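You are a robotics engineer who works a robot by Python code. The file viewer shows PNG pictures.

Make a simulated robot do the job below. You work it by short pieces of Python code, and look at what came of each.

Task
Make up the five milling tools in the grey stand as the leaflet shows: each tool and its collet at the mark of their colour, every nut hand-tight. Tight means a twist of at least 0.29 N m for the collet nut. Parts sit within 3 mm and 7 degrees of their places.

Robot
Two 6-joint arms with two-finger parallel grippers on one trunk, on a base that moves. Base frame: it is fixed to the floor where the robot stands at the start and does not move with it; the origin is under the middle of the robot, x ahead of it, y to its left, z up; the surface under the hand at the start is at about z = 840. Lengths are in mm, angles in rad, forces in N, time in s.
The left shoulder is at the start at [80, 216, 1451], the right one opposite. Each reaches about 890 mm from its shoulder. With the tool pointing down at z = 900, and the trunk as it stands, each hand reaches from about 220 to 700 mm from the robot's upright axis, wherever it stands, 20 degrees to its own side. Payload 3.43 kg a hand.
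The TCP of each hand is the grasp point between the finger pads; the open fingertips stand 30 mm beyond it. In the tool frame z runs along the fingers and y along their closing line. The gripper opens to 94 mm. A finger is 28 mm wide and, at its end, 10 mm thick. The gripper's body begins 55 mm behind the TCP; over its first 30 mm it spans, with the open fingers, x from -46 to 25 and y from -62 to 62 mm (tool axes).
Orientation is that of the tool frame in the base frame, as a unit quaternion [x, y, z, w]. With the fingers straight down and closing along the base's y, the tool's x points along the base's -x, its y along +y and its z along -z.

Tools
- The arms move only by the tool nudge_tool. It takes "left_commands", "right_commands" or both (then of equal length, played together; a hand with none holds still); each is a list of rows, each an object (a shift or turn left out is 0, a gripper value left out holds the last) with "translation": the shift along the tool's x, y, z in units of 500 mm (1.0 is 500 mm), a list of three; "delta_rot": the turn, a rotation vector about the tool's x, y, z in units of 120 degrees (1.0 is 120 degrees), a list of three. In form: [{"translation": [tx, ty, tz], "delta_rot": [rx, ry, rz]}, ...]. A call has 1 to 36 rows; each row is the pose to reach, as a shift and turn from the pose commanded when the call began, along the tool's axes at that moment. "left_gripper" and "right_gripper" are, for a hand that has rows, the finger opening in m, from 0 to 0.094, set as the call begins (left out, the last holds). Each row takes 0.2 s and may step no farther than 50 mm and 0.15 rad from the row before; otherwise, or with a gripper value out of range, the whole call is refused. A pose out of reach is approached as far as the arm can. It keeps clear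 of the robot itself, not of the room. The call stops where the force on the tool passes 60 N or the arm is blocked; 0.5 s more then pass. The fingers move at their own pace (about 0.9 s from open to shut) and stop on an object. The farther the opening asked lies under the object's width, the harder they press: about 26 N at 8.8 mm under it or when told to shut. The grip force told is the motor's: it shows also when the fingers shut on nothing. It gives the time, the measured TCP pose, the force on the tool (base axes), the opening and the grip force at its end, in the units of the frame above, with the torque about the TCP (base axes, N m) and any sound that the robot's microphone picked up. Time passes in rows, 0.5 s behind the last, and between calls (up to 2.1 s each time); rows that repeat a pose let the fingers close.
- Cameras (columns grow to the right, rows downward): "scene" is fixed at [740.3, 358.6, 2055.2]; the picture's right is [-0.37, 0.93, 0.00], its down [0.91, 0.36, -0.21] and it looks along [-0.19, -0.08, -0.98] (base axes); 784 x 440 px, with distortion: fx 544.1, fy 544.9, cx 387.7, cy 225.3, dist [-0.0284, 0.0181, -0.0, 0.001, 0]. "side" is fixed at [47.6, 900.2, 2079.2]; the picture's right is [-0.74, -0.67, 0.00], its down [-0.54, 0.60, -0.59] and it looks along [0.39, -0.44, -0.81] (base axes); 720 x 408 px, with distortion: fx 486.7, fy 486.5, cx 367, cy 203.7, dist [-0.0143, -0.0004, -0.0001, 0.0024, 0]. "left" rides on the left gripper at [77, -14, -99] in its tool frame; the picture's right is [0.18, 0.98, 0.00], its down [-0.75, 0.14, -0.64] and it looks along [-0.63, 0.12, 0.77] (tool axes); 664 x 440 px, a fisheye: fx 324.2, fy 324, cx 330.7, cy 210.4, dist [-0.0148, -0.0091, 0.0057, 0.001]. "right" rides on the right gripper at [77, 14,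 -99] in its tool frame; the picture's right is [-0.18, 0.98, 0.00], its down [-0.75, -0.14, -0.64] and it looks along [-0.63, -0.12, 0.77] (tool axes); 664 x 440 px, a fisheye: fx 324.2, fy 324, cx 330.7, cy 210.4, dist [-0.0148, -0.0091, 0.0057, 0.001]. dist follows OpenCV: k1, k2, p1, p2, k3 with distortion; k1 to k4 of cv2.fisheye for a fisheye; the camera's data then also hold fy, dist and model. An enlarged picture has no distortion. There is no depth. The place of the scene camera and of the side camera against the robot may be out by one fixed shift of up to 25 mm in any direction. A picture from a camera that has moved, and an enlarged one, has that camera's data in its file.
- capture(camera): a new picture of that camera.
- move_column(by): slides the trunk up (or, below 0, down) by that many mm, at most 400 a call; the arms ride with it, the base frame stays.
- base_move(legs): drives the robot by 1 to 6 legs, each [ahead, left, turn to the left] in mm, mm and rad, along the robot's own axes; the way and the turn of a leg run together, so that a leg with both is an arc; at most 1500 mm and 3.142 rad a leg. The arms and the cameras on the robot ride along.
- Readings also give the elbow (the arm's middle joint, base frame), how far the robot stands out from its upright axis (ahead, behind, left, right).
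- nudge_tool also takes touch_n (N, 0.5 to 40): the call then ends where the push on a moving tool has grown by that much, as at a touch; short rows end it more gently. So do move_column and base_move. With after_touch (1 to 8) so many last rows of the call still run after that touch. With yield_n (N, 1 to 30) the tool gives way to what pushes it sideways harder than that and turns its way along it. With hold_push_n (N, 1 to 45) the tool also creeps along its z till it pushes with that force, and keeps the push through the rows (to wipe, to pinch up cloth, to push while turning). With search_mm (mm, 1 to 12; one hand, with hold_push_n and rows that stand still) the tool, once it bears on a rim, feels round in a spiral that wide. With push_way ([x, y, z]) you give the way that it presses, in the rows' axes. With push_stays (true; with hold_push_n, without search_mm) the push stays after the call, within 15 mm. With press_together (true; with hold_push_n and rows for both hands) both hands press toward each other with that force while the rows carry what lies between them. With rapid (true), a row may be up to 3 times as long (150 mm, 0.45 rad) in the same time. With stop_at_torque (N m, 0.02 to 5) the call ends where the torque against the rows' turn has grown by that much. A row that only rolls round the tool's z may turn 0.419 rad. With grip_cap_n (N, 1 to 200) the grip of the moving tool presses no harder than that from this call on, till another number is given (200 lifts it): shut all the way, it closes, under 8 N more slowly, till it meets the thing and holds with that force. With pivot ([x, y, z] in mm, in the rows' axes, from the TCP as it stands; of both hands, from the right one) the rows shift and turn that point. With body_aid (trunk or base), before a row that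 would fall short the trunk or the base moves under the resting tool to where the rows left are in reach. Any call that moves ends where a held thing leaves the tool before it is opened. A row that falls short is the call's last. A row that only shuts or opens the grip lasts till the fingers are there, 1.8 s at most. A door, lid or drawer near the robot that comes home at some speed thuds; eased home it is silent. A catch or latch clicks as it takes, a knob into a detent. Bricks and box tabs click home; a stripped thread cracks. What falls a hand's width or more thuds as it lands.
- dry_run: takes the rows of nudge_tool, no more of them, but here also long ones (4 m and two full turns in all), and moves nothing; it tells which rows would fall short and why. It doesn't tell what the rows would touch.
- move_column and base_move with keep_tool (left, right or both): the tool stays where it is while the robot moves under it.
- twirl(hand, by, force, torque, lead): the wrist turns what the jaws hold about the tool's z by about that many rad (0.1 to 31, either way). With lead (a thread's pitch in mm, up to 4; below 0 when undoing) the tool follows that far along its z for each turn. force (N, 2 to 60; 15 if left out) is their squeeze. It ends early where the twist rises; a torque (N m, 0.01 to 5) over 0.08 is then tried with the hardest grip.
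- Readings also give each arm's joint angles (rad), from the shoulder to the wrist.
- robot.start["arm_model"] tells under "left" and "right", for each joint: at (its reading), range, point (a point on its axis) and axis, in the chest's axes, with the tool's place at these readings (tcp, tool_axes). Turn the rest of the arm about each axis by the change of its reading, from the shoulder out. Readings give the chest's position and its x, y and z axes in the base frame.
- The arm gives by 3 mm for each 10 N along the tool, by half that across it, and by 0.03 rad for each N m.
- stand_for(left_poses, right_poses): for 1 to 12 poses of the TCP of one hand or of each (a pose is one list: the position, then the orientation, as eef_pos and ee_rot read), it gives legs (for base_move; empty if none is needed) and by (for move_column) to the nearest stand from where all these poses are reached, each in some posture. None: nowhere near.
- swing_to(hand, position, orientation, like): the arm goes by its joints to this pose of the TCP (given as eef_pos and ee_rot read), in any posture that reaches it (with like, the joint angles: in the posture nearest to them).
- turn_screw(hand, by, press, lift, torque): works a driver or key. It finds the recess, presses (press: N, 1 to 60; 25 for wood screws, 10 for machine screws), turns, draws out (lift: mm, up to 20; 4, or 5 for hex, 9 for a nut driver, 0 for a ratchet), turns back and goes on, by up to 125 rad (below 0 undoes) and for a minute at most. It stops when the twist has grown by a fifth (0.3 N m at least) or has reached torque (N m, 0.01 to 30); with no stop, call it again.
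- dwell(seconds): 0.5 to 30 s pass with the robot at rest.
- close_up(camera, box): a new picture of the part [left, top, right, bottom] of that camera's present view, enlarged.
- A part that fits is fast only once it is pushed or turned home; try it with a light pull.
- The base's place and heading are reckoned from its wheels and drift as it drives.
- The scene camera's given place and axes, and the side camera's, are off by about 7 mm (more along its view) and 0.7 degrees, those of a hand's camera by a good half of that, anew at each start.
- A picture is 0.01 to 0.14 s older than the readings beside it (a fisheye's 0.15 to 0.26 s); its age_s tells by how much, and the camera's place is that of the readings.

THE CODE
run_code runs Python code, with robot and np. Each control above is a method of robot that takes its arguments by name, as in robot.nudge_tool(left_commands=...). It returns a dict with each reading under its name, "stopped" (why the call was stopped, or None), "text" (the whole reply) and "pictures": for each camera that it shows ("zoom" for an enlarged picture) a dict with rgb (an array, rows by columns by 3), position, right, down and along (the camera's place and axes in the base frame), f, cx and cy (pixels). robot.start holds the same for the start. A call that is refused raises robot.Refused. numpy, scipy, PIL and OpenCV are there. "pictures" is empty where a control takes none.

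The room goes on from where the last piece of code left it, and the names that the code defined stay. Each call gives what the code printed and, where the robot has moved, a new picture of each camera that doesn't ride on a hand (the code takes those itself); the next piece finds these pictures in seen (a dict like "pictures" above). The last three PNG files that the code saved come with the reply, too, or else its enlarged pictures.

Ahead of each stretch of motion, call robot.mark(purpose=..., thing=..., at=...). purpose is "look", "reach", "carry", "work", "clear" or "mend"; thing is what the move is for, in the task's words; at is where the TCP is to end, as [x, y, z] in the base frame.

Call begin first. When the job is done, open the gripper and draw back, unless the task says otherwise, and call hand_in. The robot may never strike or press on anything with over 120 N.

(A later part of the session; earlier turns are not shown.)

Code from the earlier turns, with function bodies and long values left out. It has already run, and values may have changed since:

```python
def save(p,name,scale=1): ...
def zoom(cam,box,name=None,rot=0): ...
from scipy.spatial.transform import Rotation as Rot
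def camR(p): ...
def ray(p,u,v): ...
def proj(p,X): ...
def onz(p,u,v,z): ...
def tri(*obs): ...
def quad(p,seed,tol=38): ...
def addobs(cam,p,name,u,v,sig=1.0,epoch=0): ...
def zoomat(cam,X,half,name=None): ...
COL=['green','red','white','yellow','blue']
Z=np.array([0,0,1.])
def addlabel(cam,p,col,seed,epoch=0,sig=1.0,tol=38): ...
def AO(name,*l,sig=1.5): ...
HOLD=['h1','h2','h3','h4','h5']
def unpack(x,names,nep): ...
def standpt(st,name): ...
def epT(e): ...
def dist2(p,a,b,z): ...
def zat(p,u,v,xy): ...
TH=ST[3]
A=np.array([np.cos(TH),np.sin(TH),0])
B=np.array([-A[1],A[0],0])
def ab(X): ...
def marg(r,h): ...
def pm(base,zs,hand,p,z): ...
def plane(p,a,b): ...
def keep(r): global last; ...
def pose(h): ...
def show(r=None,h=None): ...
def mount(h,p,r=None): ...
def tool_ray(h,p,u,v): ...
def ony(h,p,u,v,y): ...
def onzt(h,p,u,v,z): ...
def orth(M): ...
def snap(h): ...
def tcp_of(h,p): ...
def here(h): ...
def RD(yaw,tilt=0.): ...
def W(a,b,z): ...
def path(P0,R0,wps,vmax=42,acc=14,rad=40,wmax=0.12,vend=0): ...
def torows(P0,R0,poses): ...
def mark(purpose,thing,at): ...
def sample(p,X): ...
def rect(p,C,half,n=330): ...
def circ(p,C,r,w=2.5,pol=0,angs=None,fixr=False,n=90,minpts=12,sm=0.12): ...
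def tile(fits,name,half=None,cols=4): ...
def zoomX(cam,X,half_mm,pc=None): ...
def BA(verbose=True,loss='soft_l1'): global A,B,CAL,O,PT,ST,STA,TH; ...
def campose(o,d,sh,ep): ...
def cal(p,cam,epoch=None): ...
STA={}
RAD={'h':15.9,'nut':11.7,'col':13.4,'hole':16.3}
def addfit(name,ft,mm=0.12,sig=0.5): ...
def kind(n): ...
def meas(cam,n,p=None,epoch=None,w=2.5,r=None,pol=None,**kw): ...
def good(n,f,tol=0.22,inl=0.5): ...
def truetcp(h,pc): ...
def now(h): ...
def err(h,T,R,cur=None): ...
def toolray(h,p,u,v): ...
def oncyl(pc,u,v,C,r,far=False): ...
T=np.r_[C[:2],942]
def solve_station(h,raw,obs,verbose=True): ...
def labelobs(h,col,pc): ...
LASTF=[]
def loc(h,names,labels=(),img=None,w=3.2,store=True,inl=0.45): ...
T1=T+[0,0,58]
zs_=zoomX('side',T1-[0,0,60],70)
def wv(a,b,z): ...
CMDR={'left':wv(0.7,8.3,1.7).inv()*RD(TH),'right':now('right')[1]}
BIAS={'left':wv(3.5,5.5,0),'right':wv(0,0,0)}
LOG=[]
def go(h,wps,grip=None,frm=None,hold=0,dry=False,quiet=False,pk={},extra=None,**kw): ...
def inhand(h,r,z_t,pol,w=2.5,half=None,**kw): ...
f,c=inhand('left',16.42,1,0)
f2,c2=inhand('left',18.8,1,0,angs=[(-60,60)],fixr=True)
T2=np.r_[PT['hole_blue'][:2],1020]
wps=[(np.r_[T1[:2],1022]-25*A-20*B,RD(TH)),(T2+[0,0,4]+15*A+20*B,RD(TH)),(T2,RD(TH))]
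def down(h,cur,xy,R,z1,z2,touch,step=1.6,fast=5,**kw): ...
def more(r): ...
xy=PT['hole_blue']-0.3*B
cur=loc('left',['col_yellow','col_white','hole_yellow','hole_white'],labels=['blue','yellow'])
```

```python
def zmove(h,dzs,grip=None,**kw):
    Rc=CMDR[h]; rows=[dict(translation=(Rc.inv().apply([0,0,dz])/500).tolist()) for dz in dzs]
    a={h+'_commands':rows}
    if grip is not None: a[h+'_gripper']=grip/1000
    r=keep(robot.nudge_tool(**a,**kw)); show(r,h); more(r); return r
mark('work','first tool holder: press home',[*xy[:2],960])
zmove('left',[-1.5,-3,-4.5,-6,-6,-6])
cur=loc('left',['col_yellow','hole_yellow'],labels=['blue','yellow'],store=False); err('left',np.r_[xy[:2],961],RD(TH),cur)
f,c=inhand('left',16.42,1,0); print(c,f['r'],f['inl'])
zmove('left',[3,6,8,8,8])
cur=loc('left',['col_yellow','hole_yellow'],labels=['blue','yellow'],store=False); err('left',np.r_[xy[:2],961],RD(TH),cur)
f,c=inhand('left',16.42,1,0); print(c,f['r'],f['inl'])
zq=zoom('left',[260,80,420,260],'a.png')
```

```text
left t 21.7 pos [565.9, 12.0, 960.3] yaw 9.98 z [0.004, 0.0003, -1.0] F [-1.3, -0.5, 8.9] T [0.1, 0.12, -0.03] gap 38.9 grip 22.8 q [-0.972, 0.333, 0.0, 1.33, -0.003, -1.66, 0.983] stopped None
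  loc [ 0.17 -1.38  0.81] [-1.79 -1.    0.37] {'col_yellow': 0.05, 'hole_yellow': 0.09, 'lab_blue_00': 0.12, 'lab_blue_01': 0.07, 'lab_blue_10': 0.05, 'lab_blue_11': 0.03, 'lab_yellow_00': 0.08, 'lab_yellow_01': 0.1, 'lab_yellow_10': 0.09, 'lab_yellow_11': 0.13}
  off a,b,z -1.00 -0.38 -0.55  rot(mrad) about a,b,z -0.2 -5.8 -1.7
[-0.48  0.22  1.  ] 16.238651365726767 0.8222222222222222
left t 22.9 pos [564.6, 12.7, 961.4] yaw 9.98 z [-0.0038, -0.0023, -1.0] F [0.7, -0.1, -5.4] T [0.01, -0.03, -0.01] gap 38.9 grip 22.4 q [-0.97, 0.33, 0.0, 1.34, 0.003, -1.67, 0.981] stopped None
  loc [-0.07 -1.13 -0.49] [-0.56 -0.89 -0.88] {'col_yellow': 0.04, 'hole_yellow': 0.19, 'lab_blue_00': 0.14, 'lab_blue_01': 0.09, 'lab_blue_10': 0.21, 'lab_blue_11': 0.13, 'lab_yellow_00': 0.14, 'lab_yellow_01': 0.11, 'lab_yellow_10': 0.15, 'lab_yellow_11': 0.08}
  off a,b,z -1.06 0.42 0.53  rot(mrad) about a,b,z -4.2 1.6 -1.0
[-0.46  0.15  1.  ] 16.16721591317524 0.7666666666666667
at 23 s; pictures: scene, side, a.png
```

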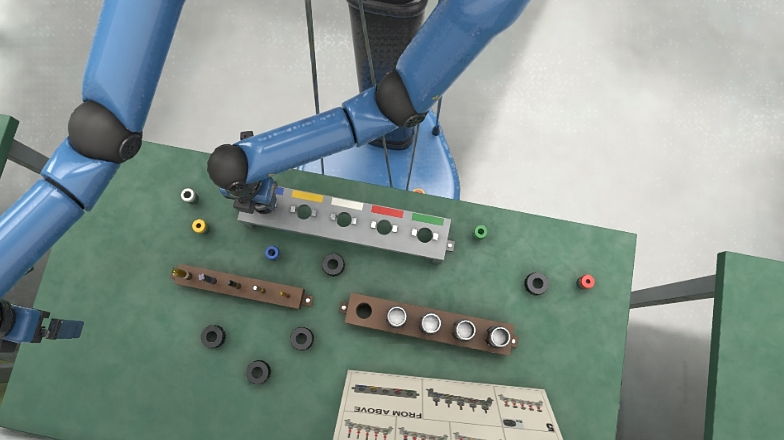

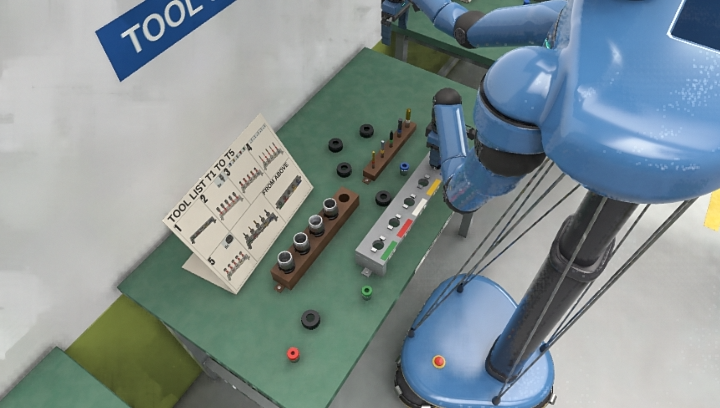

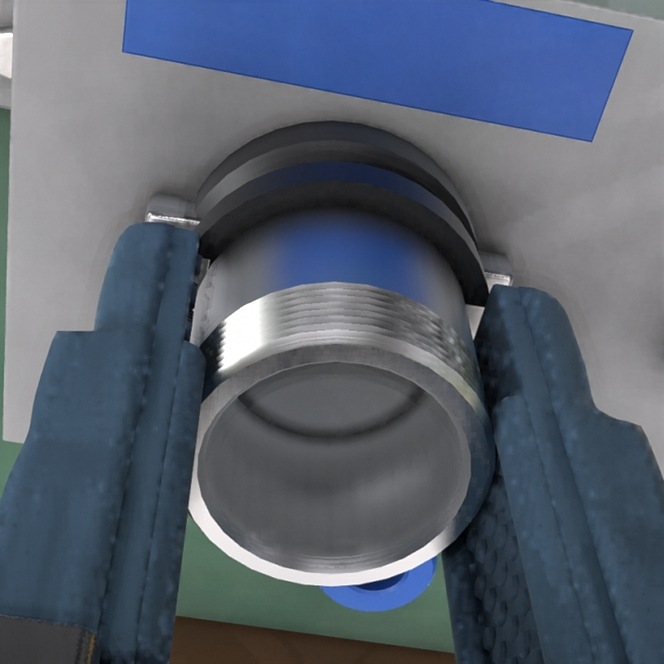

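```python
Rc=CMDR['left']
rows=[dict(translation=(Rc.inv().apply(0.6*A-0.5*B+dz*Z)/500).tolist()) for dz in(-1.5,-3,-4,-4)]
r=keep(robot.nudge_tool(left_commands=rows)); show(r,'left')
def release(h,gap,n=2):
    r=keep(robot.nudge_tool(**{h+'_commands':[dict(translation=[0,0,0])]*n,h+'_gripper':gap/1000})); show(r,h); more(r); return r
mark('clear','first tool holder',[*xy[:2],1000])
release('left',56,1)
PT['top_blue']=np.r_[PT['hole_blue'][:2],960]; RAD['top']=16.42; RAD['ctop']=13.77
cur=loc('left',['col_yellow','hole_yellow'],labels=['blue','yellow'],store=False); err('left',np.r_[xy[:2],961],RD(TH),cur)
f=circ(cal(zoomX('left',PT['top_blue'],30),'left'),PT['top_blue'],16.42,pol=1); print(ab(f['C']),f['r'],f['inl'])
mark('reach','second tool holder',[*PT['h2'][:2],943])
T=np.r_[PT['h2'][:2],982]
go('left',[(np.r_[cur[0][:2],1008],RD(TH),25),(T+[0,0,22],RD(TH),30),(T,RD(TH))],frm=cur)
cur=loc('left',['h2','h3','h4','h5','nut_F1']); err('left',T,RD(TH),cur)
f=circ(cal(zoomX('scene',PT['top_blue'],30),'scene'),PT['top_blue'],16.42,pol=1); print(ab(f['C']),f['r'],f['inl']); save(f['p'],'a.png')
```

```text
left t 23.9 pos [566.4, 12.1, 960.9] yaw 10.1 z [0.002, 0.0002, -1.0] F [-0.5, 1.3, 3.8] T [0.04, -0.06, 0.0] gap 38.9 grip 22.3 q [-0.97, 0.335, 0.0, 1.325, 0.0, -1.662, 0.981] stopped None
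left t 25.1 pos [567.4, 11.5, 960.5] yaw 10.1 z [-0.0002, 0.002, -1.0] F [0.1, -0.2, -0.3] T [0.0, 0.0, 0.01] gap 55.7 grip 0.1 q [-0.97, 0.337, 0.0, 1.325, 0.0, -1.662, 0.979] stopped None
  loc [-0.14  0.03  0.39] [ 0.01 -0.06 -1.65] {'col_yellow': 0.07, 'hole_yellow': 0.12, 'lab_blue_00': 0.1, 'lab_blue_01': 0.04, 'lab_blue_10': 0.08, 'lab_blue_11': 0.01, 'lab_yellow_00': 0.06, 'lab_yellow_01': 0.08, 'lab_yellow_10': 0.13, 'lab_yellow_11': 0.1}
  off a,b,z 0.20 -1.13 -0.52  rot(mrad) about a,b,z 0.2 0.2 -1.3
[  -0.22 -177.08] 16.17481473398302 0.9222222222222223
left t 28.1 pos [685.9, 366.8, 980.2] yaw 9.87 z [-0.004, -0.0003, -1.0] F [-0.3, 0.3, 0.9] T [0.03, 0.01, 0.0] gap 55.7 grip 0.0 q [-0.133, 0.265, 0.0, 1.487, 0.0, -1.756, 0.143] stopped None
  >> ["left joints allow a turn about the tool's z of: [3.142, -2.793]"]
  loc [-0.03 -0.46 -0.4 ] [-0.45  0.09  0.56] {'h2': 0.05, 'h3': 0.14, 'h4': 0.07, 'h5': 0.03}
  off a,b,z 0.92 2.56 -2.19  rot(mrad) about a,b,z -0.0 -0.1 -0.8
[   0.63 -176.52] 16.311622377639853 1.0
at 28 s; pictures: scene, side, a.png
```

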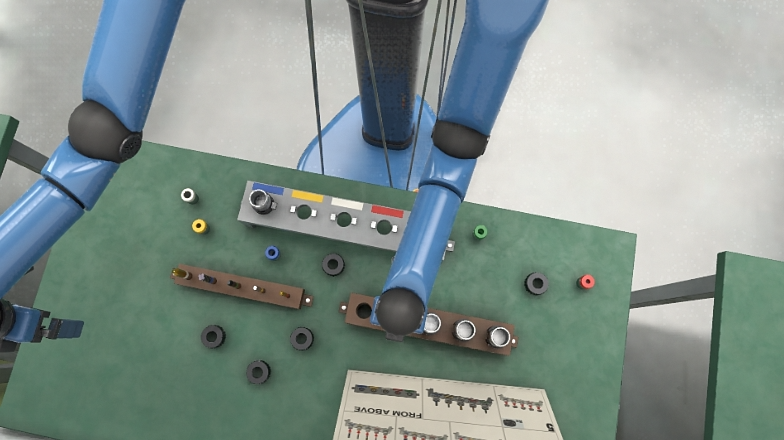

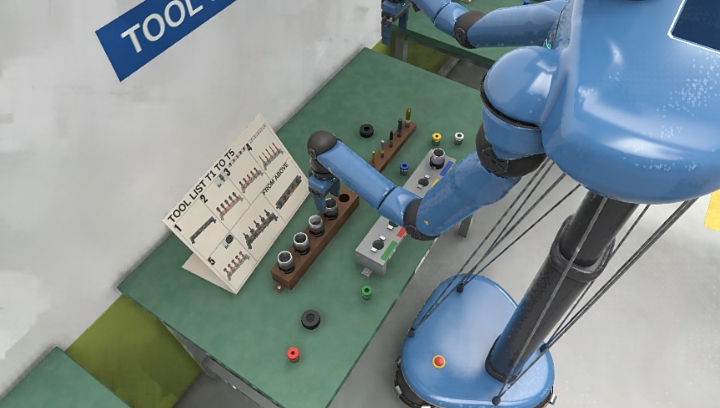

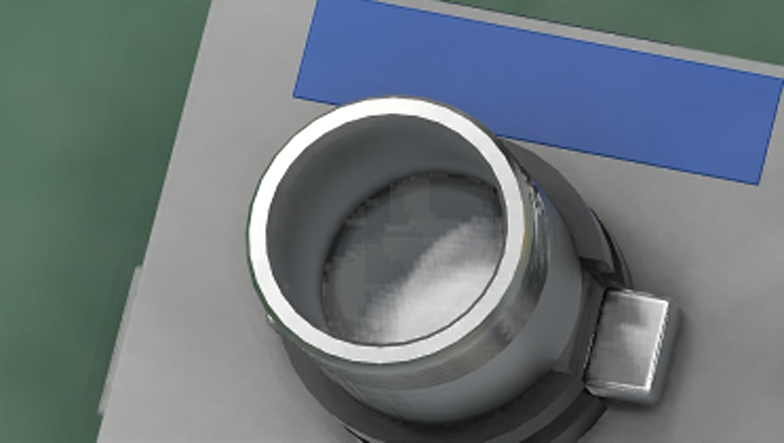

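```python
PT['top_blue']=W(0.4,-176.9,959.1)
def holder(n,col,cur,nxt=None):
    i=HOLD.index(n); rest=HOLD[i+1:]; k=COL.index(col)
    T=np.r_[PT[n][:2],943.5]
    go('left',[(T,RD(TH))],frm=cur,pk=dict(vmax=20,acc=7))
    cur=loc('left',[n]+rest[:2],store=False); err('left',T,RD(TH),cur)
    assert np.linalg.norm((cur[0]-T)[:2])<3.5
    r=go('left',[(T,RD(TH))],frm=cur,grip=30,hold=2)
    assert 36<r['left_finger_gap']<41
    T2=np.r_[PT['hole_'+col][:2],1020]
    mark('carry','tool holder to the '+col+' mark',[*T2[:2],961])
    r=go('left',[(np.r_[T[:2],1030],RD(TH),24),(T2+[0,0,6]+45*A+25*B,RD(TH),40),(T2,RD(TH))],frm=(T,None),pk=dict(acc=9))
    assert r['stopped'] is None and r['left_wrist_force'][2]<-3.5
    near=[c for c in COL if abs(COL.index(c)-k)<=1]
    cur=loc('left',['hole_'+c for c in COL[max(k-2,0):k]]+['top_'+c for c in COL[k+1:k+2]]+['nut_M','col_green','col_blue'],labels=near); err('left',T2,RD(TH),cur)
    f,c=inhand('left',16.3,2.5,0); print('  in hand',c,round(f['r'],2),f['inl'])
    assert np.linalg.norm(c[:2])<2.5
    xy=PT['hole_'+col]-cur[1].apply([c[0],c[1],0])
    r=down('left',cur,xy,RD(TH),970,955,10)
    cur=loc('left',['hole_'+c for c in COL[max(k-2,0):k]]+['top_'+c for c in COL[k+1:k+2]],labels=near,store=False); err('left',np.r_[xy[:2],961.7],RD(TH),cur)
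    zoom('left',[260,80,420,260],'a.png')
    return cur
cur=holder('h2','yellow',cur)
```

```text
left t 29.6 pos [686.1, 365.3, 943.7] yaw 9.87 z [-0.0022, 0.0018, -1.0] F [0.6, 0.3, -1.1] T [-0.03, -0.01, -0.01] gap 55.7 grip 0.0 q [-0.141, 0.258, 0.0, 1.386, 0.0, -1.646, 0.152] stopped None
  >> ["left joints allow a turn about the tool's z of: [3.142, -2.793]"]
  loc [ 1.6  -1.66 -0.41] [-0.35 -0.26 -0.28] {'h2': 0.05, 'h3': 0.18, 'h4': 0.08}
  off a,b,z -0.86 -1.32 0.20  rot(mrad) about a,b,z 0.2 1.1 -1.2
left t 30.9 pos [688.3, 363.8, 942.5] yaw 9.87 z [-0.004, -0.0003, -1.0] F [-1.4, -1.0, -0.6] T [0.0, -0.04, -0.02] gap 38.6 grip 22.6 q [-0.14, 0.264, 0.0, 1.375, 0.0, -1.642, 0.148] stopped None
  >> ["left joints allow a turn about the tool's z of: [3.142, -2.793]"]
left t 34.1 pos [552.2, 100.3, 1018.3] yaw 9.87 z [-0.0022, 0.0018, -1.0] F [-0.2, -0.6, -5.2] T [0.01, -0.03, 0.0] gap 38.6 grip 23.1 q [-0.845, 0.155, 0.0, 1.763, 0.0, -1.92, 0.855] stopped None
  >> ["left joints allow a turn about the tool's z of: [3.84, -2.094]"]
  loc [0.96 0.19 0.89] [-1.22 -0.85  0.22] {'hole_red': 0.11, 'hole_white': 0.08, 'top_blue': 0.07, 'col_green': 0.12, 'col_blue': 0.06, 'lab_white_00': 0.09, 'lab_white_01': 0.07, 'lab_white_10': 0.12, 'lab_white_11': 0.08, 'lab_blue_00': 0.05, 'lab_blue_01': 0.02, 'lab_blue_10': 0.15, 'lab_blue_11': 0.34}
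  off a,b,z 2.35 1.12 -0.82  rot(mrad) about a,b,z 0.7 1.5 -0.2
  in hand [-0.9  0.4  2.5] 16.38 0.8222222222222222
left t 37.9 pos [549.6, 96.5, 968.3] yaw 9.87 z [-0.0042, 0.0016, -1.0] F [0.0, 0.4, -5.0] T [0.02, 0.01, -0.01] gap 38.6 grip 23.7 q [-0.853, 0.133, 0.0, 1.63, 0.002, -1.766, 0.864] stopped stopped in row 16 (left hand): the force on the tool changed by as much as was asked; the commanded pose now lies on the row's line, as far along as the tool got
  >> ["stopped in row 16 (left hand): the force on the tool changed by as much as was asked; the commanded pose now lies on the row's line, as far along as the tool got"]
  loc [-0.4  -1.06 -0.29] [ 0.37 -0.09 -0.49] {'hole_red': 0.08, 'hole_white': 0.1, 'top_blue': 0.01, 'lab_white_00': 0.14, 'lab_white_01': 0.13, 'lab_white_10': 0.13, 'lab_white_11': 0.13, 'lab_yellow_00': 0.36, 'lab_yellow_01': 0.06, 'lab_yellow_10': 0.1, 'lab_yellow_11': 0.03, 'lab_blue_00': 0.04, 'lab_blue_01': 0.12, 'lab_blue_10': 0.01, 'lab_blue_11': 0.13}
  off a,b,z -1.14 -1.78 6.26  rot(mrad) about a,b,z 1.2 3.5 -1.2
at 38 s; pictures: scene, side, a.png
```

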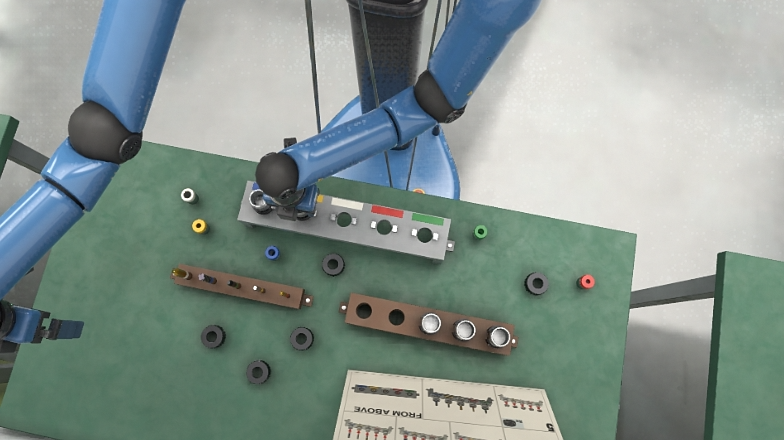

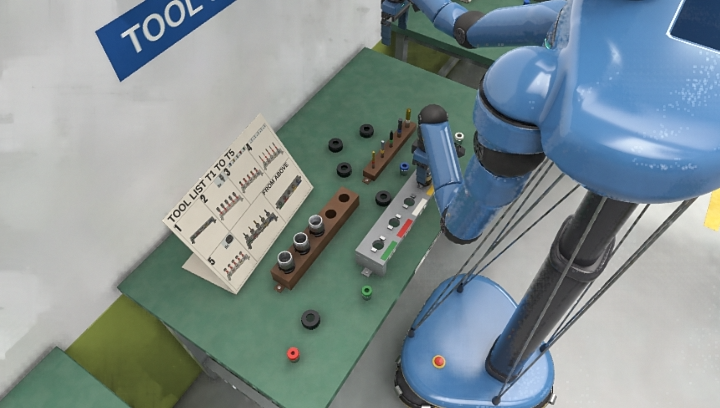

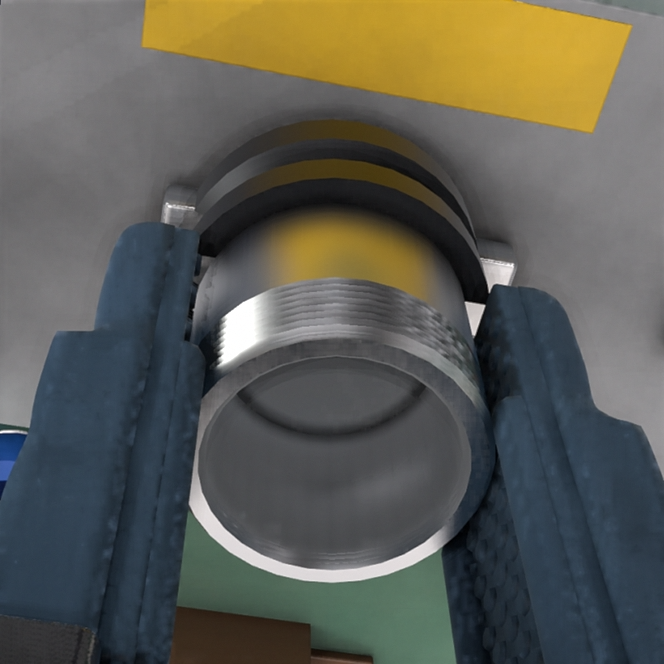

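```python
def shift(h,ds,grip=None,quiet=False,**kw):
    Rc=CMDR[h]; a={h+'_commands':[dict(translation=(Rc.inv().apply(d)/500).tolist()) for d in ds]}
    if grip is not None: a[h+'_gripper']=grip/1000
    r=keep(robot.nudge_tool(**a,**kw))
    if not quiet: show(r,h)
    more(r); return r
def locS(h,col,store=False,tops=None):
    k=COL.index(col); near=[c for c in COL if abs(COL.index(c)-k)<=1]
    return loc(h,[('top_' if 'top_'+c in PT else 'hole_')+c for c in COL[max(k-2,0):k+3] if c!=col],labels=near,store=store)
f,c=inhand('left',16.3,2.5,0); print('  in hand',c,round(f['r'],2),f['inl'])
xy=PT['hole_yellow']-cur[1].apply([c[0],c[1],0]); d=(xy-cur[0])*[1,1,0]; print(d@A,d@B)
shift('left',[d/3,2*d/3,d])
cur=locS('left','yellow'); err('left',np.r_[xy[:2],961.7],RD(TH),cur)
```

```text
in hand [-0.88  0.4   2.5 ] 16.38 0.8444444444444444
1.158754669314925 1.783517463111126
left t 38.7 pos [548.5, 97.8, 967.1] yaw 9.87 z [-0.002, -0.0002, -1.0] F [0.3, 0.2, -3.0] T [0.06, -0.03, -0.01] gap 38.6 grip 23.6 q [-0.852, 0.129, 0.0, 1.634, 0.002, -1.763, 0.862] stopped None
  loc [ 0.36 -2.12  0.06] [-1.02 -0.28 -0.29] {'hole_red': 0.06, 'hole_white': 0.03, 'top_blue': 0.03, 'lab_white_00': 0.16, 'lab_white_01': 0.1, 'lab_white_10': 0.12, 'lab_white_11': 0.05, 'lab_blue_00': 0.03, 'lab_blue_01': 0.05, 'lab_blue_10': 0.18, 'lab_blue_11': 0.25}
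  off a,b,z -1.23 -0.90 6.28  rot(mrad) about a,b,z -0.9 0.8 -1.5
at 39 s; pictures: scene, side, 266_zoom.png, 267_zoom.png, 268_zoom.png
```

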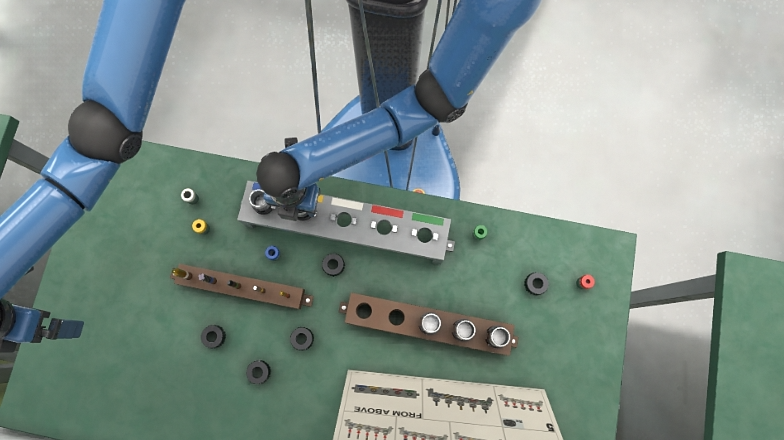

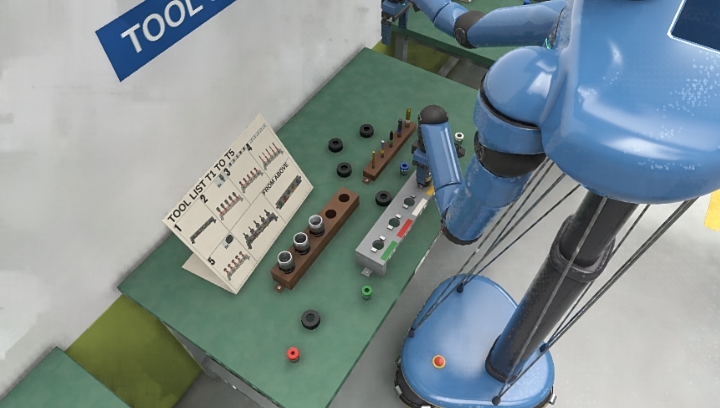

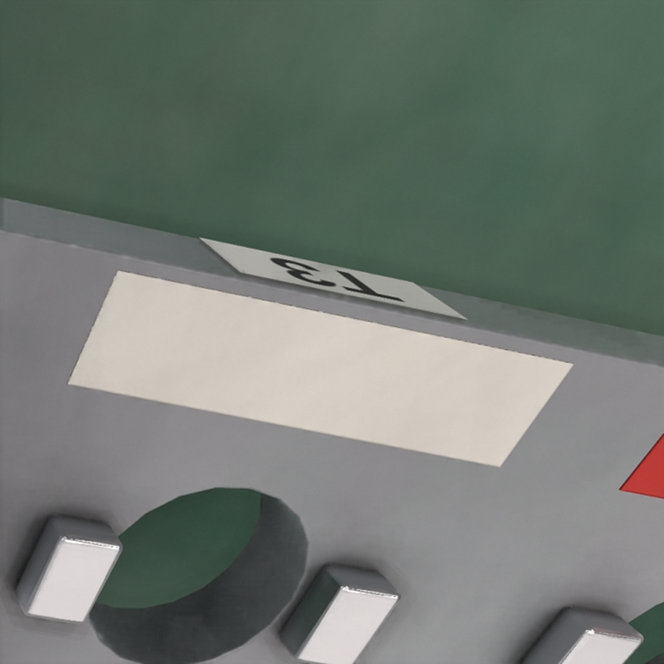

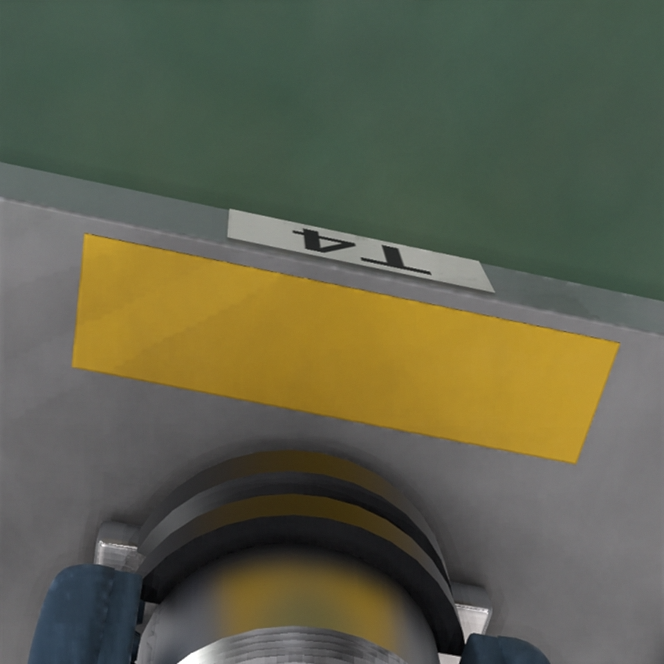

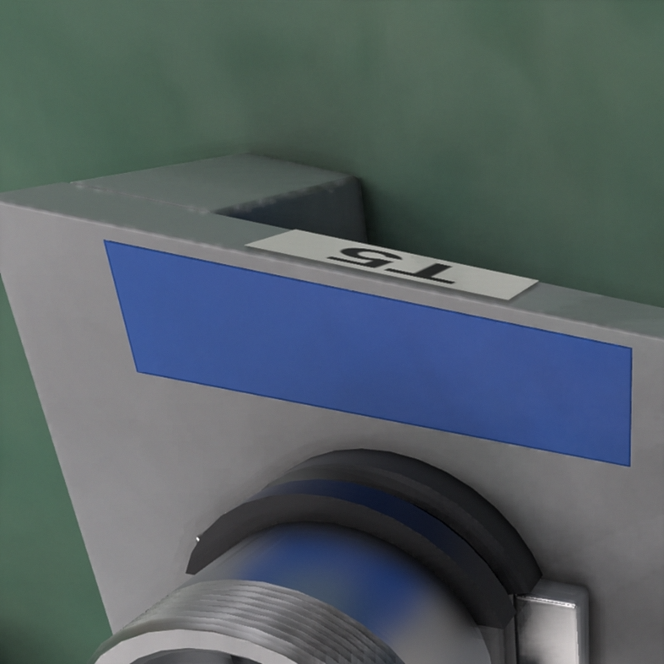

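```python
d=1.3*A+0.5*B
shift('left',[d/2+0.7*Z,d+0.7*Z]+[d-k*Z for k in np.arange(1,12,1.5)],touch_n=10)
cur=locS('left','yellow'); err('left',np.r_[xy[:2],961.7],RD(TH),cur)
zq=zoom('left',[260,80,420,260],'a.png')
```

```text
left t 41.4 pos [551.6, 99.9, 961.3] yaw 9.87 z [-0.004, -0.0003, -1.0] F [0.6, 0.4, -4.9] T [-0.05, -0.04, -0.01] gap 38.6 grip 23.0 q [-0.848, 0.131, 0.0, 1.611, 0.002, -1.744, 0.857] stopped stopped in row 10 (left hand): the force on the tool changed by as much as was asked; the commanded pose now lies on the row's line, as far along as the tool got
  >> ["stopped in row 10 (left hand): the force on the tool changed by as much as was asked; the commanded pose now lies on the row's line, as far along as the tool got"]
  loc [-0.54 -1.2   0.08] [-0.85 -0.1   0.12] {'hole_red': 0.04, 'hole_white': 0.09, 'top_blue': 0.04, 'lab_white_00': 0.14, 'lab_white_01': 0.12, 'lab_white_10': 0.12, 'lab_white_11': 0.03, 'lab_blue_00': 0.02, 'lab_blue_01': 0.01, 'lab_blue_10': 0.14, 'lab_blue_11': 0.33}
  off a,b,z 1.10 -0.11 -0.71  rot(mrad) about a,b,z 1.1 3.8 -1.2
at 41 s; pictures: scene, side, a.png
```

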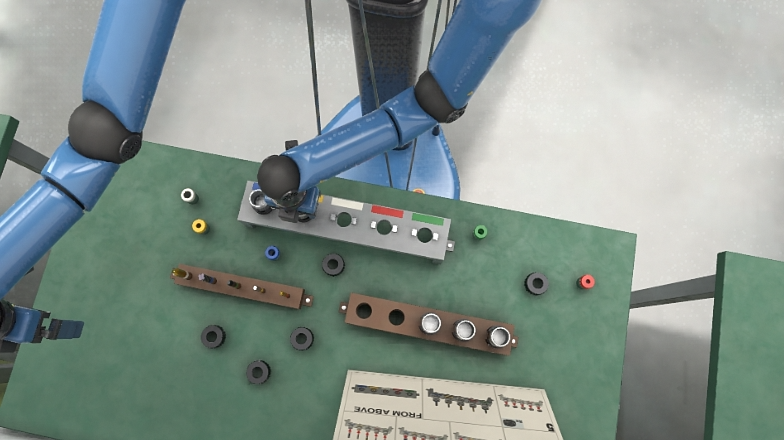

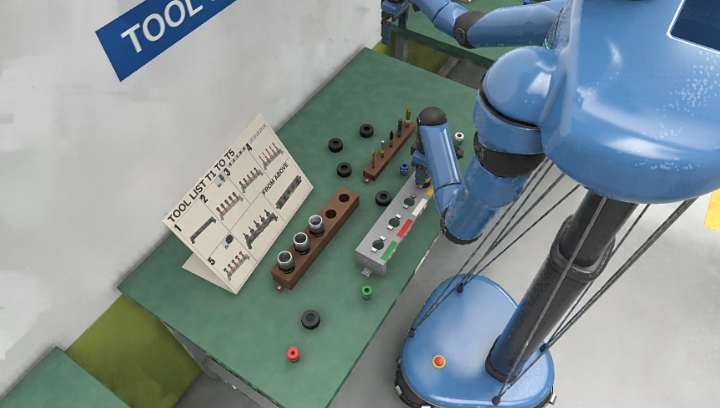

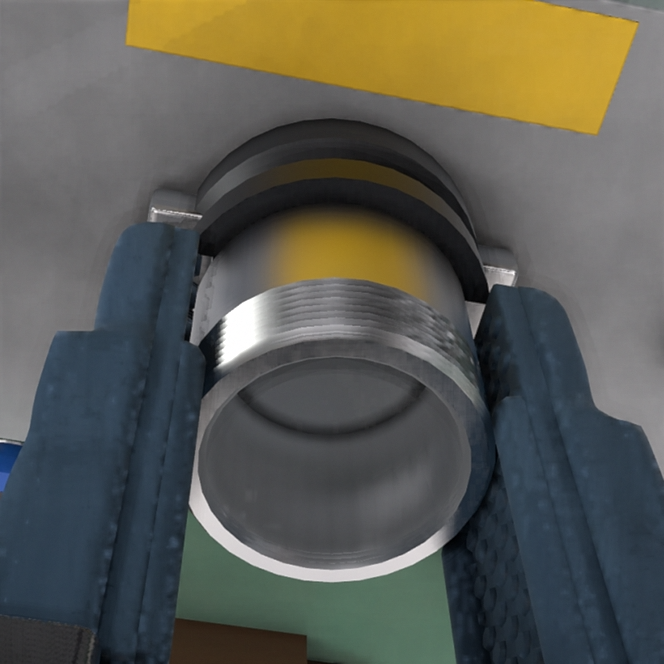

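```python
def seat_and_next(col,cur,n):
    mark('clear','tool holder at the '+col+' mark',[*cur[0][:2],1000])
    shift('left',[-1.5*Z],grip=56)
    PT['top_'+col]=np.r_[PT['hole_'+col][:2],959.1]
    T=np.r_[PT[n][:2],943.5]; mark('reach','next tool holder',T)
    go('left',[(np.r_[cur[0][:2],1008],RD(TH),22),(np.r_[T[:2],1000],RD(TH),22),(T,RD(TH))],frm=(cur[0]-1.5*Z,None),pk=dict(acc=9))
    i=HOLD.index(n); cur=loc('left',HOLD[i:i+3]+['nut_L','nut_F1'],store=False); err('left',T,RD(TH),cur)
    return cur
def topfix(col,cam='scene'):
    n='top_'+col; f=circ(cal(zoomX(cam,PT[n],30),cam),PT[n],16.33,pol=1)
    if f and f['inl']>0.7 and abs(f['r']-16.33)<0.2: PT[n]=f['C']; print(n,ab(f['C']),round(f['r'],2),f['inl'])
    else: print(n,'not seen')
    return f
cur=seat_and_next('yellow',cur,'h3'); topfix('yellow'); topfix('blue')
save(snap('left'),'a.png')
```

```text
left t 42.1 pos [550.4, 101.0, 960.9] yaw 9.87 z [-0.004, -0.0003, -1.0] F [-0.1, -0.1, 0.1] T [-0.02, 0.0, 0.02] gap 55.7 grip 0.1 q [-0.848, 0.129, 0.0, 1.607, 0.002, -1.74, 0.857] stopped None
left t 45.6 pos [675.0, 436.5, 942.8] yaw 9.87 z [-0.004, -0.0003, -1.0] F [0.7, -1.0, -0.6] T [-0.02, -0.03, 0.0] gap 55.7 grip 0.0 q [0.021, 0.248, 0.0, 1.4, -0.002, -1.651, -0.01] stopped None
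  >> ["left joints allow a turn about the tool's z of: [2.967, -2.967]"]
  loc [-0.43 -1.94  0.64] [-1.47 -0.08  1.1 ] {'h3': 0.17, 'h4': 0.09, 'h5': 0.08, 'nut_F1': 0.03}
  off a,b,z -0.01 1.49 0.67  rot(mrad) about a,b,z 0.9 1.0 -1.4
top_yellow [  0.27 -88.01] 16.33 1.0
top_blue [   0.47 -176.81] 16.32 1.0
at 46 s; pictures: scene, side, a.png
```

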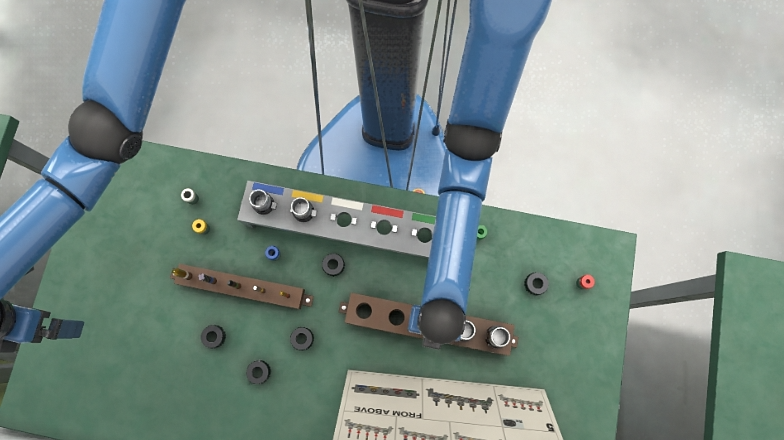

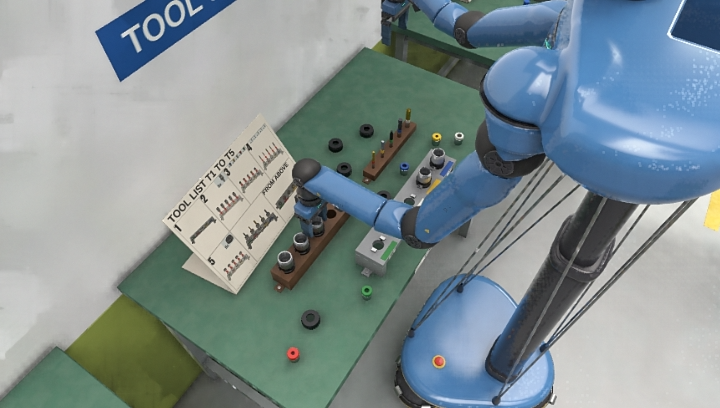

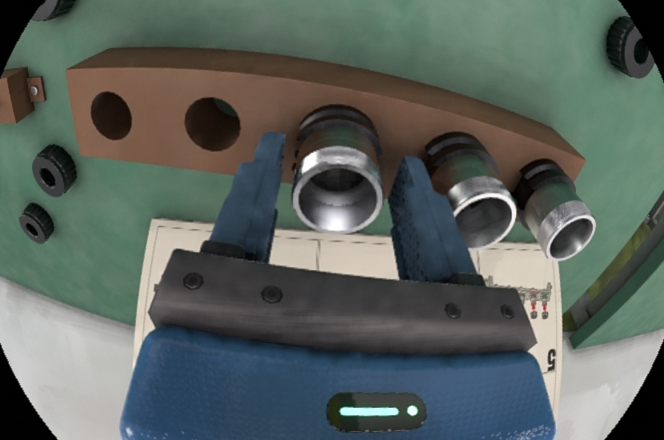

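```python
T=np.r_[PT['h3'][:2],943.5]
STA.pop(('left',0,np.array(snap('left')['position'],float).round(3).tobytes()),None)
cur=loc('left',HOLD[2:5]+['nut_L','nut_F1'],store=False,img='a.png'); err('left',T,RD(TH),cur)
```

```text
loc [-0.43 -1.95  0.64] [-1.48 -0.09  1.12] {'h3': 0.17, 'h4': 0.09, 'h5': 0.08, 'nut_F1': 0.03}
  off a,b,z -0.01 1.49 0.67  rot(mrad) about a,b,z 0.9 1.0 -1.4
at 46 s; pictures: a.png
```

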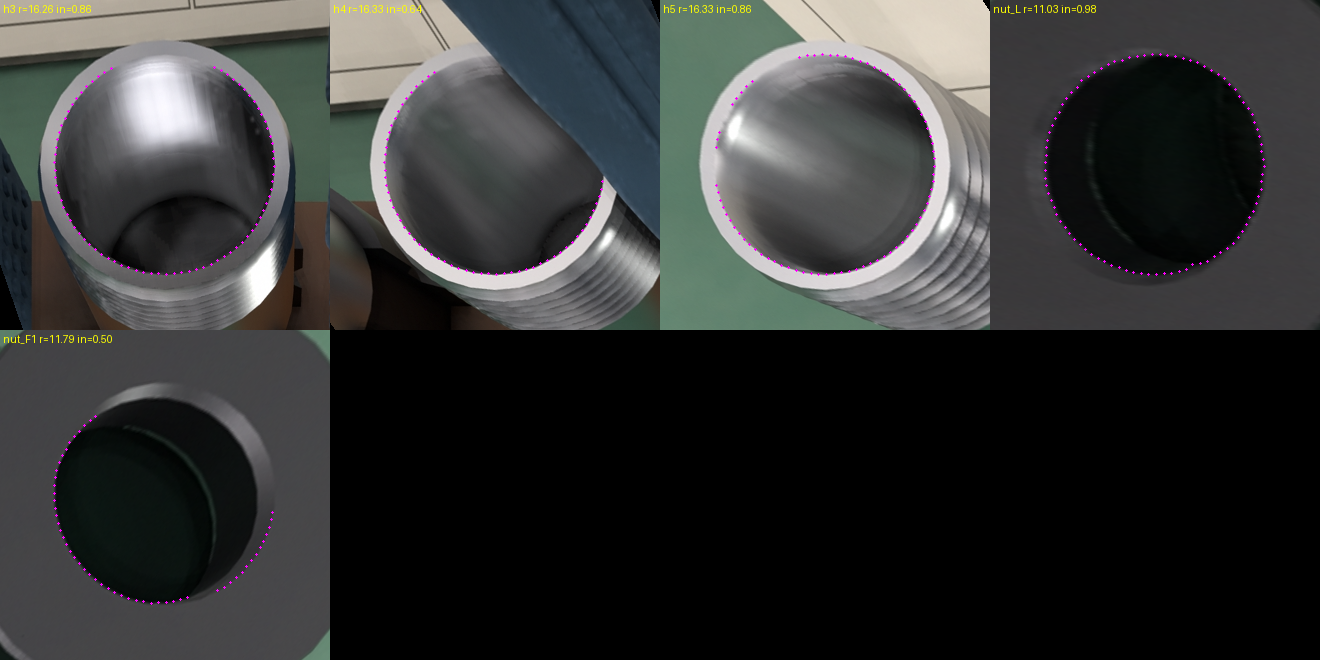

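```python
def carry_holder(n,col,cur):
    T=np.r_[PT[n][:2],943.5]; d=(T-cur[0])*0.7
    r=shift('left',[d/2,d,d],grip=30); assert 36<r['left_finger_gap']<41
    P=cur[0]+d; T2=np.r_[PT['hole_'+col][:2],984]
    mark('carry','tool holder to the '+col+' mark',[*T2[:2],961])
    wps=[(np.r_[P[:2],1026],RD(TH),24),(np.r_[T2[:2],1022]+50*A+12*B,RD(TH),40),(np.r_[T2[:2],1022],RD(TH),10),(T2,RD(TH))]
    t=go('left',wps,frm=(P,None),dry=True,pk=dict(acc=8)); assert 'every row' in t,t
    r=go('left',wps,frm=(P,None),pk=dict(acc=8))
    assert r['stopped'] is None and r['left_wrist_force'][2]<-3.5
    cur=locS('left',col,store=False); err('left',T2,RD(TH),cur)
    f,c=inhand('left',16.3,2.0,0); print('  in hand',c,round(f['r'],2),f['inl'])
    assert np.linalg.norm(c[:2])<2.5
    xy=PT['hole_'+col]-cur[1].apply([c[0],c[1],0]); print('  correction',(xy-cur[0])@A,(xy-cur[0])@B)
    r=down('left',cur,xy,RD(TH),970,955,10)
    cur=locS('left',col); err('left',np.r_[xy[:2],961],RD(TH),cur)
    zoom('left',[260,80,420,260],'a.png')
    return cur
cur=carry_holder('h3','white',cur)
```

```text
left t 46.9 pos [672.6, 435.1, 944.1] yaw 9.87 z [-0.004, -0.0003, -1.0] F [0.1, -0.5, 1.3] T [0.02, 0.0, -0.01] gap 38.8 grip 23.7 q [0.019, 0.248, 0.0, 1.401, 0.0, -1.651, -0.01] stopped None
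left t 50.3 pos [534.3, 186.4, 983.5] yaw 9.87 z [-0.004, -0.0003, -1.0] F [0.4, 0.5, -4.9] T [-0.01, -0.05, 0.0] gap 38.8 grip 23.5 q [-0.681, -0.031, 0.0, 1.871, 0.002, -1.841, 0.689] stopped None
  >> ["left joints allow a turn about the tool's z of: [3.665, -2.269]"]
  loc [ 0.48  0.   -0.13] [-1.61 -0.25  0.79] {'hole_green': 0.05, 'hole_red': 0.02, 'top_yellow': 0.04, 'top_blue': 0.05, 'lab_red_00': 0.09, 'lab_red_01': 0.06, 'lab_red_10': 0.09, 'lab_red_11': 0.09}
  off a,b,z 0.26 -0.73 0.35  rot(mrad) about a,b,z 0.2 2.7 -0.9
  in hand [0.32 0.15 2.  ] 16.17 0.8444444444444444
  correction 0.06172511790215323 0.5803317793762724
left t 53.2 pos [536.2, 186.0, 961.3] yaw 9.87 z [-0.004, -0.0003, -1.0] F [0.1, -0.5, -4.7] T [-0.02, -0.03, -0.02] gap 38.8 grip 23.3 q [-0.677, -0.038, 0.0, 1.812, 0.002, -1.775, 0.688] stopped stopped in row 12 (left hand): the force on the tool changed by as much as was asked; the commanded pose now lies on the row's line, as far along as the tool got
  >> ["stopped in row 12 (left hand): the force on the tool changed by as much as was asked; the commanded pose now lies on the row's line, as far along as the tool got"]
  loc [-0.48 -0.79  0.29] [-0.75  0.19 -0.65] {'hole_green': 0.03, 'hole_red': 0.03, 'top_yellow': 0.03, 'top_blue': 0.03, 'lab_red_00': 0.05, 'lab_red_01': 0.03, 'lab_red_10': 0.09, 'lab_red_11': 0.06, 'lab_yellow_00': 0.11, 'lab_yellow_01': 0.07, 'lab_yellow_10': 0.05, 'lab_yellow_11': 0.11}
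  off a,b,z -0.31 0.22 0.82  rot(mrad) about a,b,z -0.1 2.1 -1.5
at 53 s; pictures: scene, side, a.png
```

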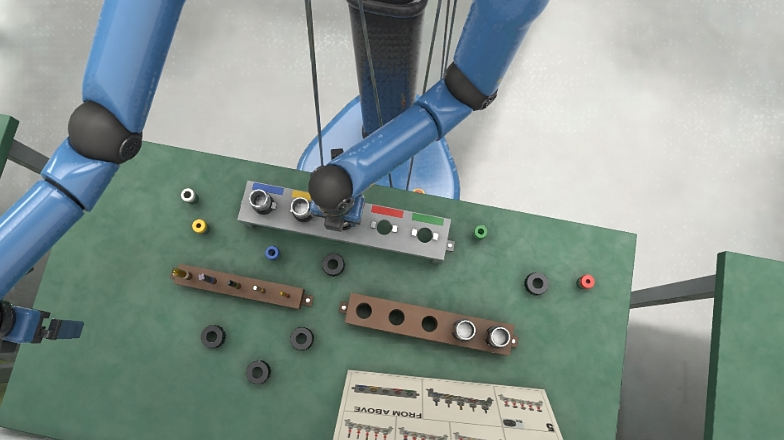

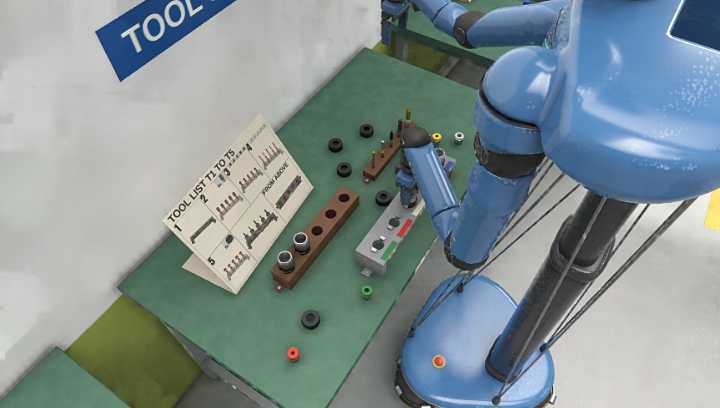

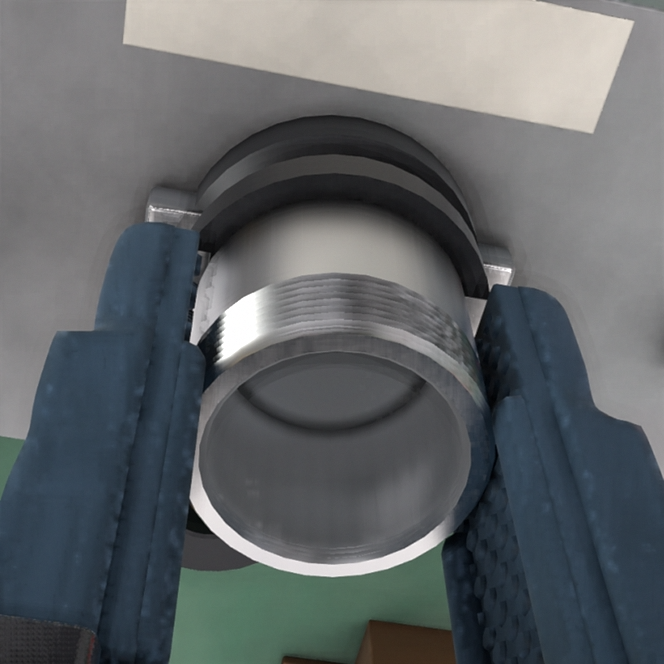

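```python
cur=seat_and_next('white',cur,'h4'); topfix('white')
assert np.linalg.norm((cur[0]-PT['h4'])[:2])<3.5
cur=carry_holder('h4','red',cur)
```

```text
left t 54.0 pos [536.0, 186.5, 960.2] yaw 9.87 z [-0.0042, 0.0016, -1.0] F [0.5, 0.0, -0.2] T [-0.02, 0.01, 0.01] gap 55.7 grip 0.0 q [-0.677, -0.037, 0.0, 1.805, 0.002, -1.77, 0.686] stopped None
left t 57.2 pos [661.8, 504.2, 943.6] yaw 9.87 z [-0.006, -0.0005, -1.0] F [0.0, 0.2, 0.2] T [0.0, 0.01, -0.01] gap 55.7 grip 0.0 q [0.176, 0.265, 0.0, 1.375, -0.002, -1.644, -0.168] stopped None
  >> ["left joints allow a turn about the tool's z of: [2.793, -3.142]"]
  loc [0.19 0.54 0.34] [ 0.52 -0.03 -0.25] {'nut_L': 0.07}
  off a,b,z -0.47 3.49 0.35  rot(mrad) about a,b,z 1.2 2.7 -2.2
top_white [0.13 0.29] 16.35 1.0
Traceback (most recent call last):
  File "code39", line 3, in <module>
    assert np.linalg.norm((cur[0]-PT['h4'])[:2])<3.5
           ^^^^^^^^^^^^^^^^^^^^^^^^^^^^^^^^^^^^^^^^^
AssertionError
at 57 s; pictures: scene, side, 330_zoom.png, 331_zoom.png, 333_zoom.png
```

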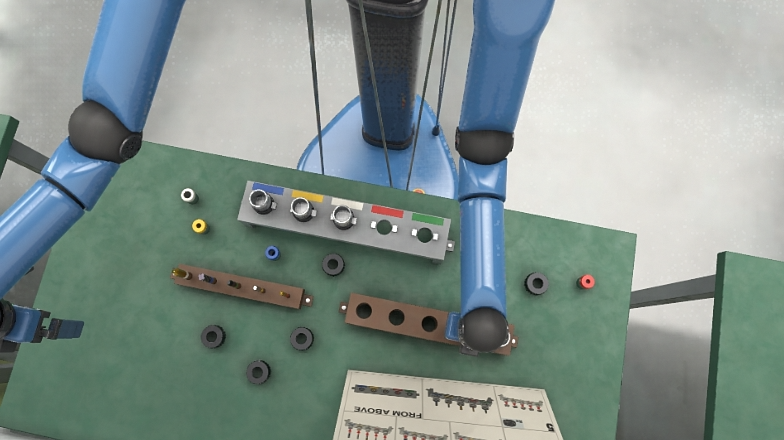

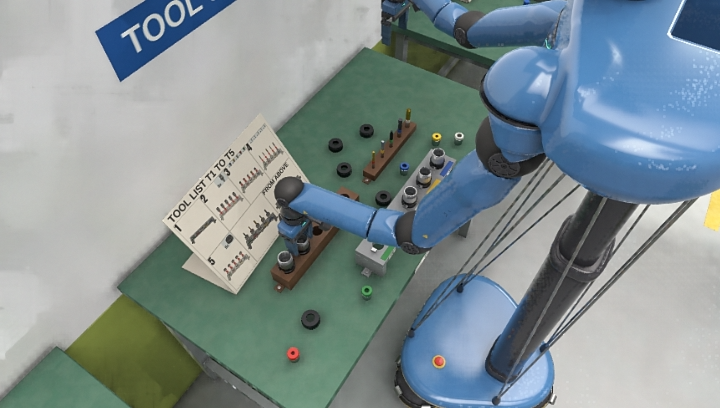

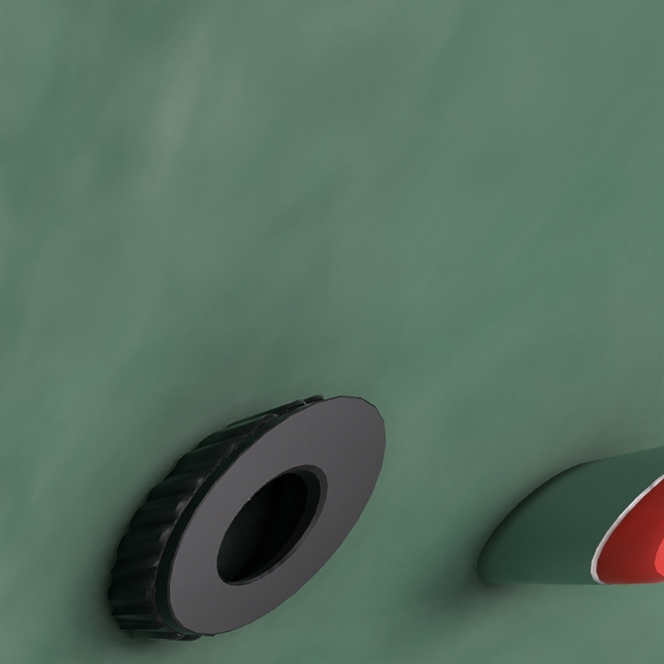

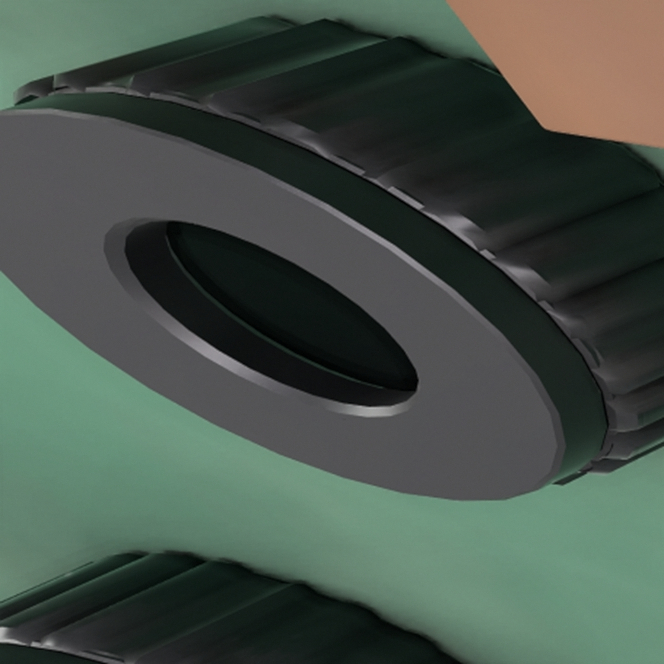

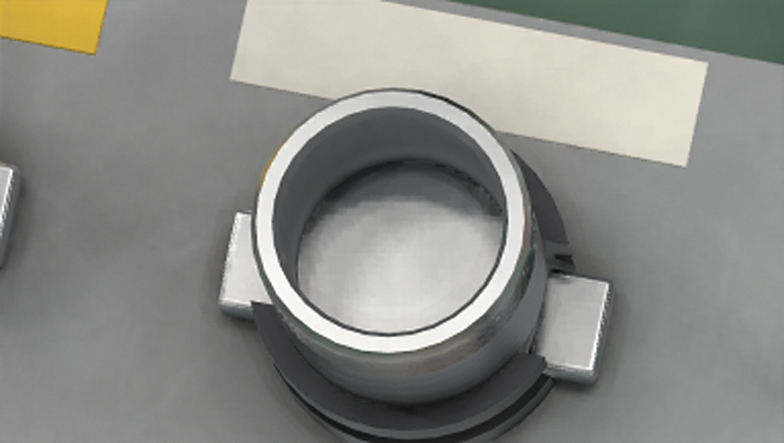

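```python
tile(LASTF,'b.png')
STA.pop(('left',0,np.array(snap('left')['position'],float).round(3).tobytes()),None)
T=np.r_[PT['h4'][:2],943.5]
cur=loc('left',['h4','h5','nut_L'],store=False,img='a.png',w=5); err('left',T,RD(TH),cur); save(snap('left'),'c.png')
```

```text
loc [0.19 0.54 0.34] [ 0.52 -0.03 -0.24] {'nut_L': 0.07}
  off a,b,z -0.47 3.50 0.35  rot(mrad) about a,b,z 1.2 2.7 -2.2
at 57 s; pictures: b.png, a.png, c.png
```

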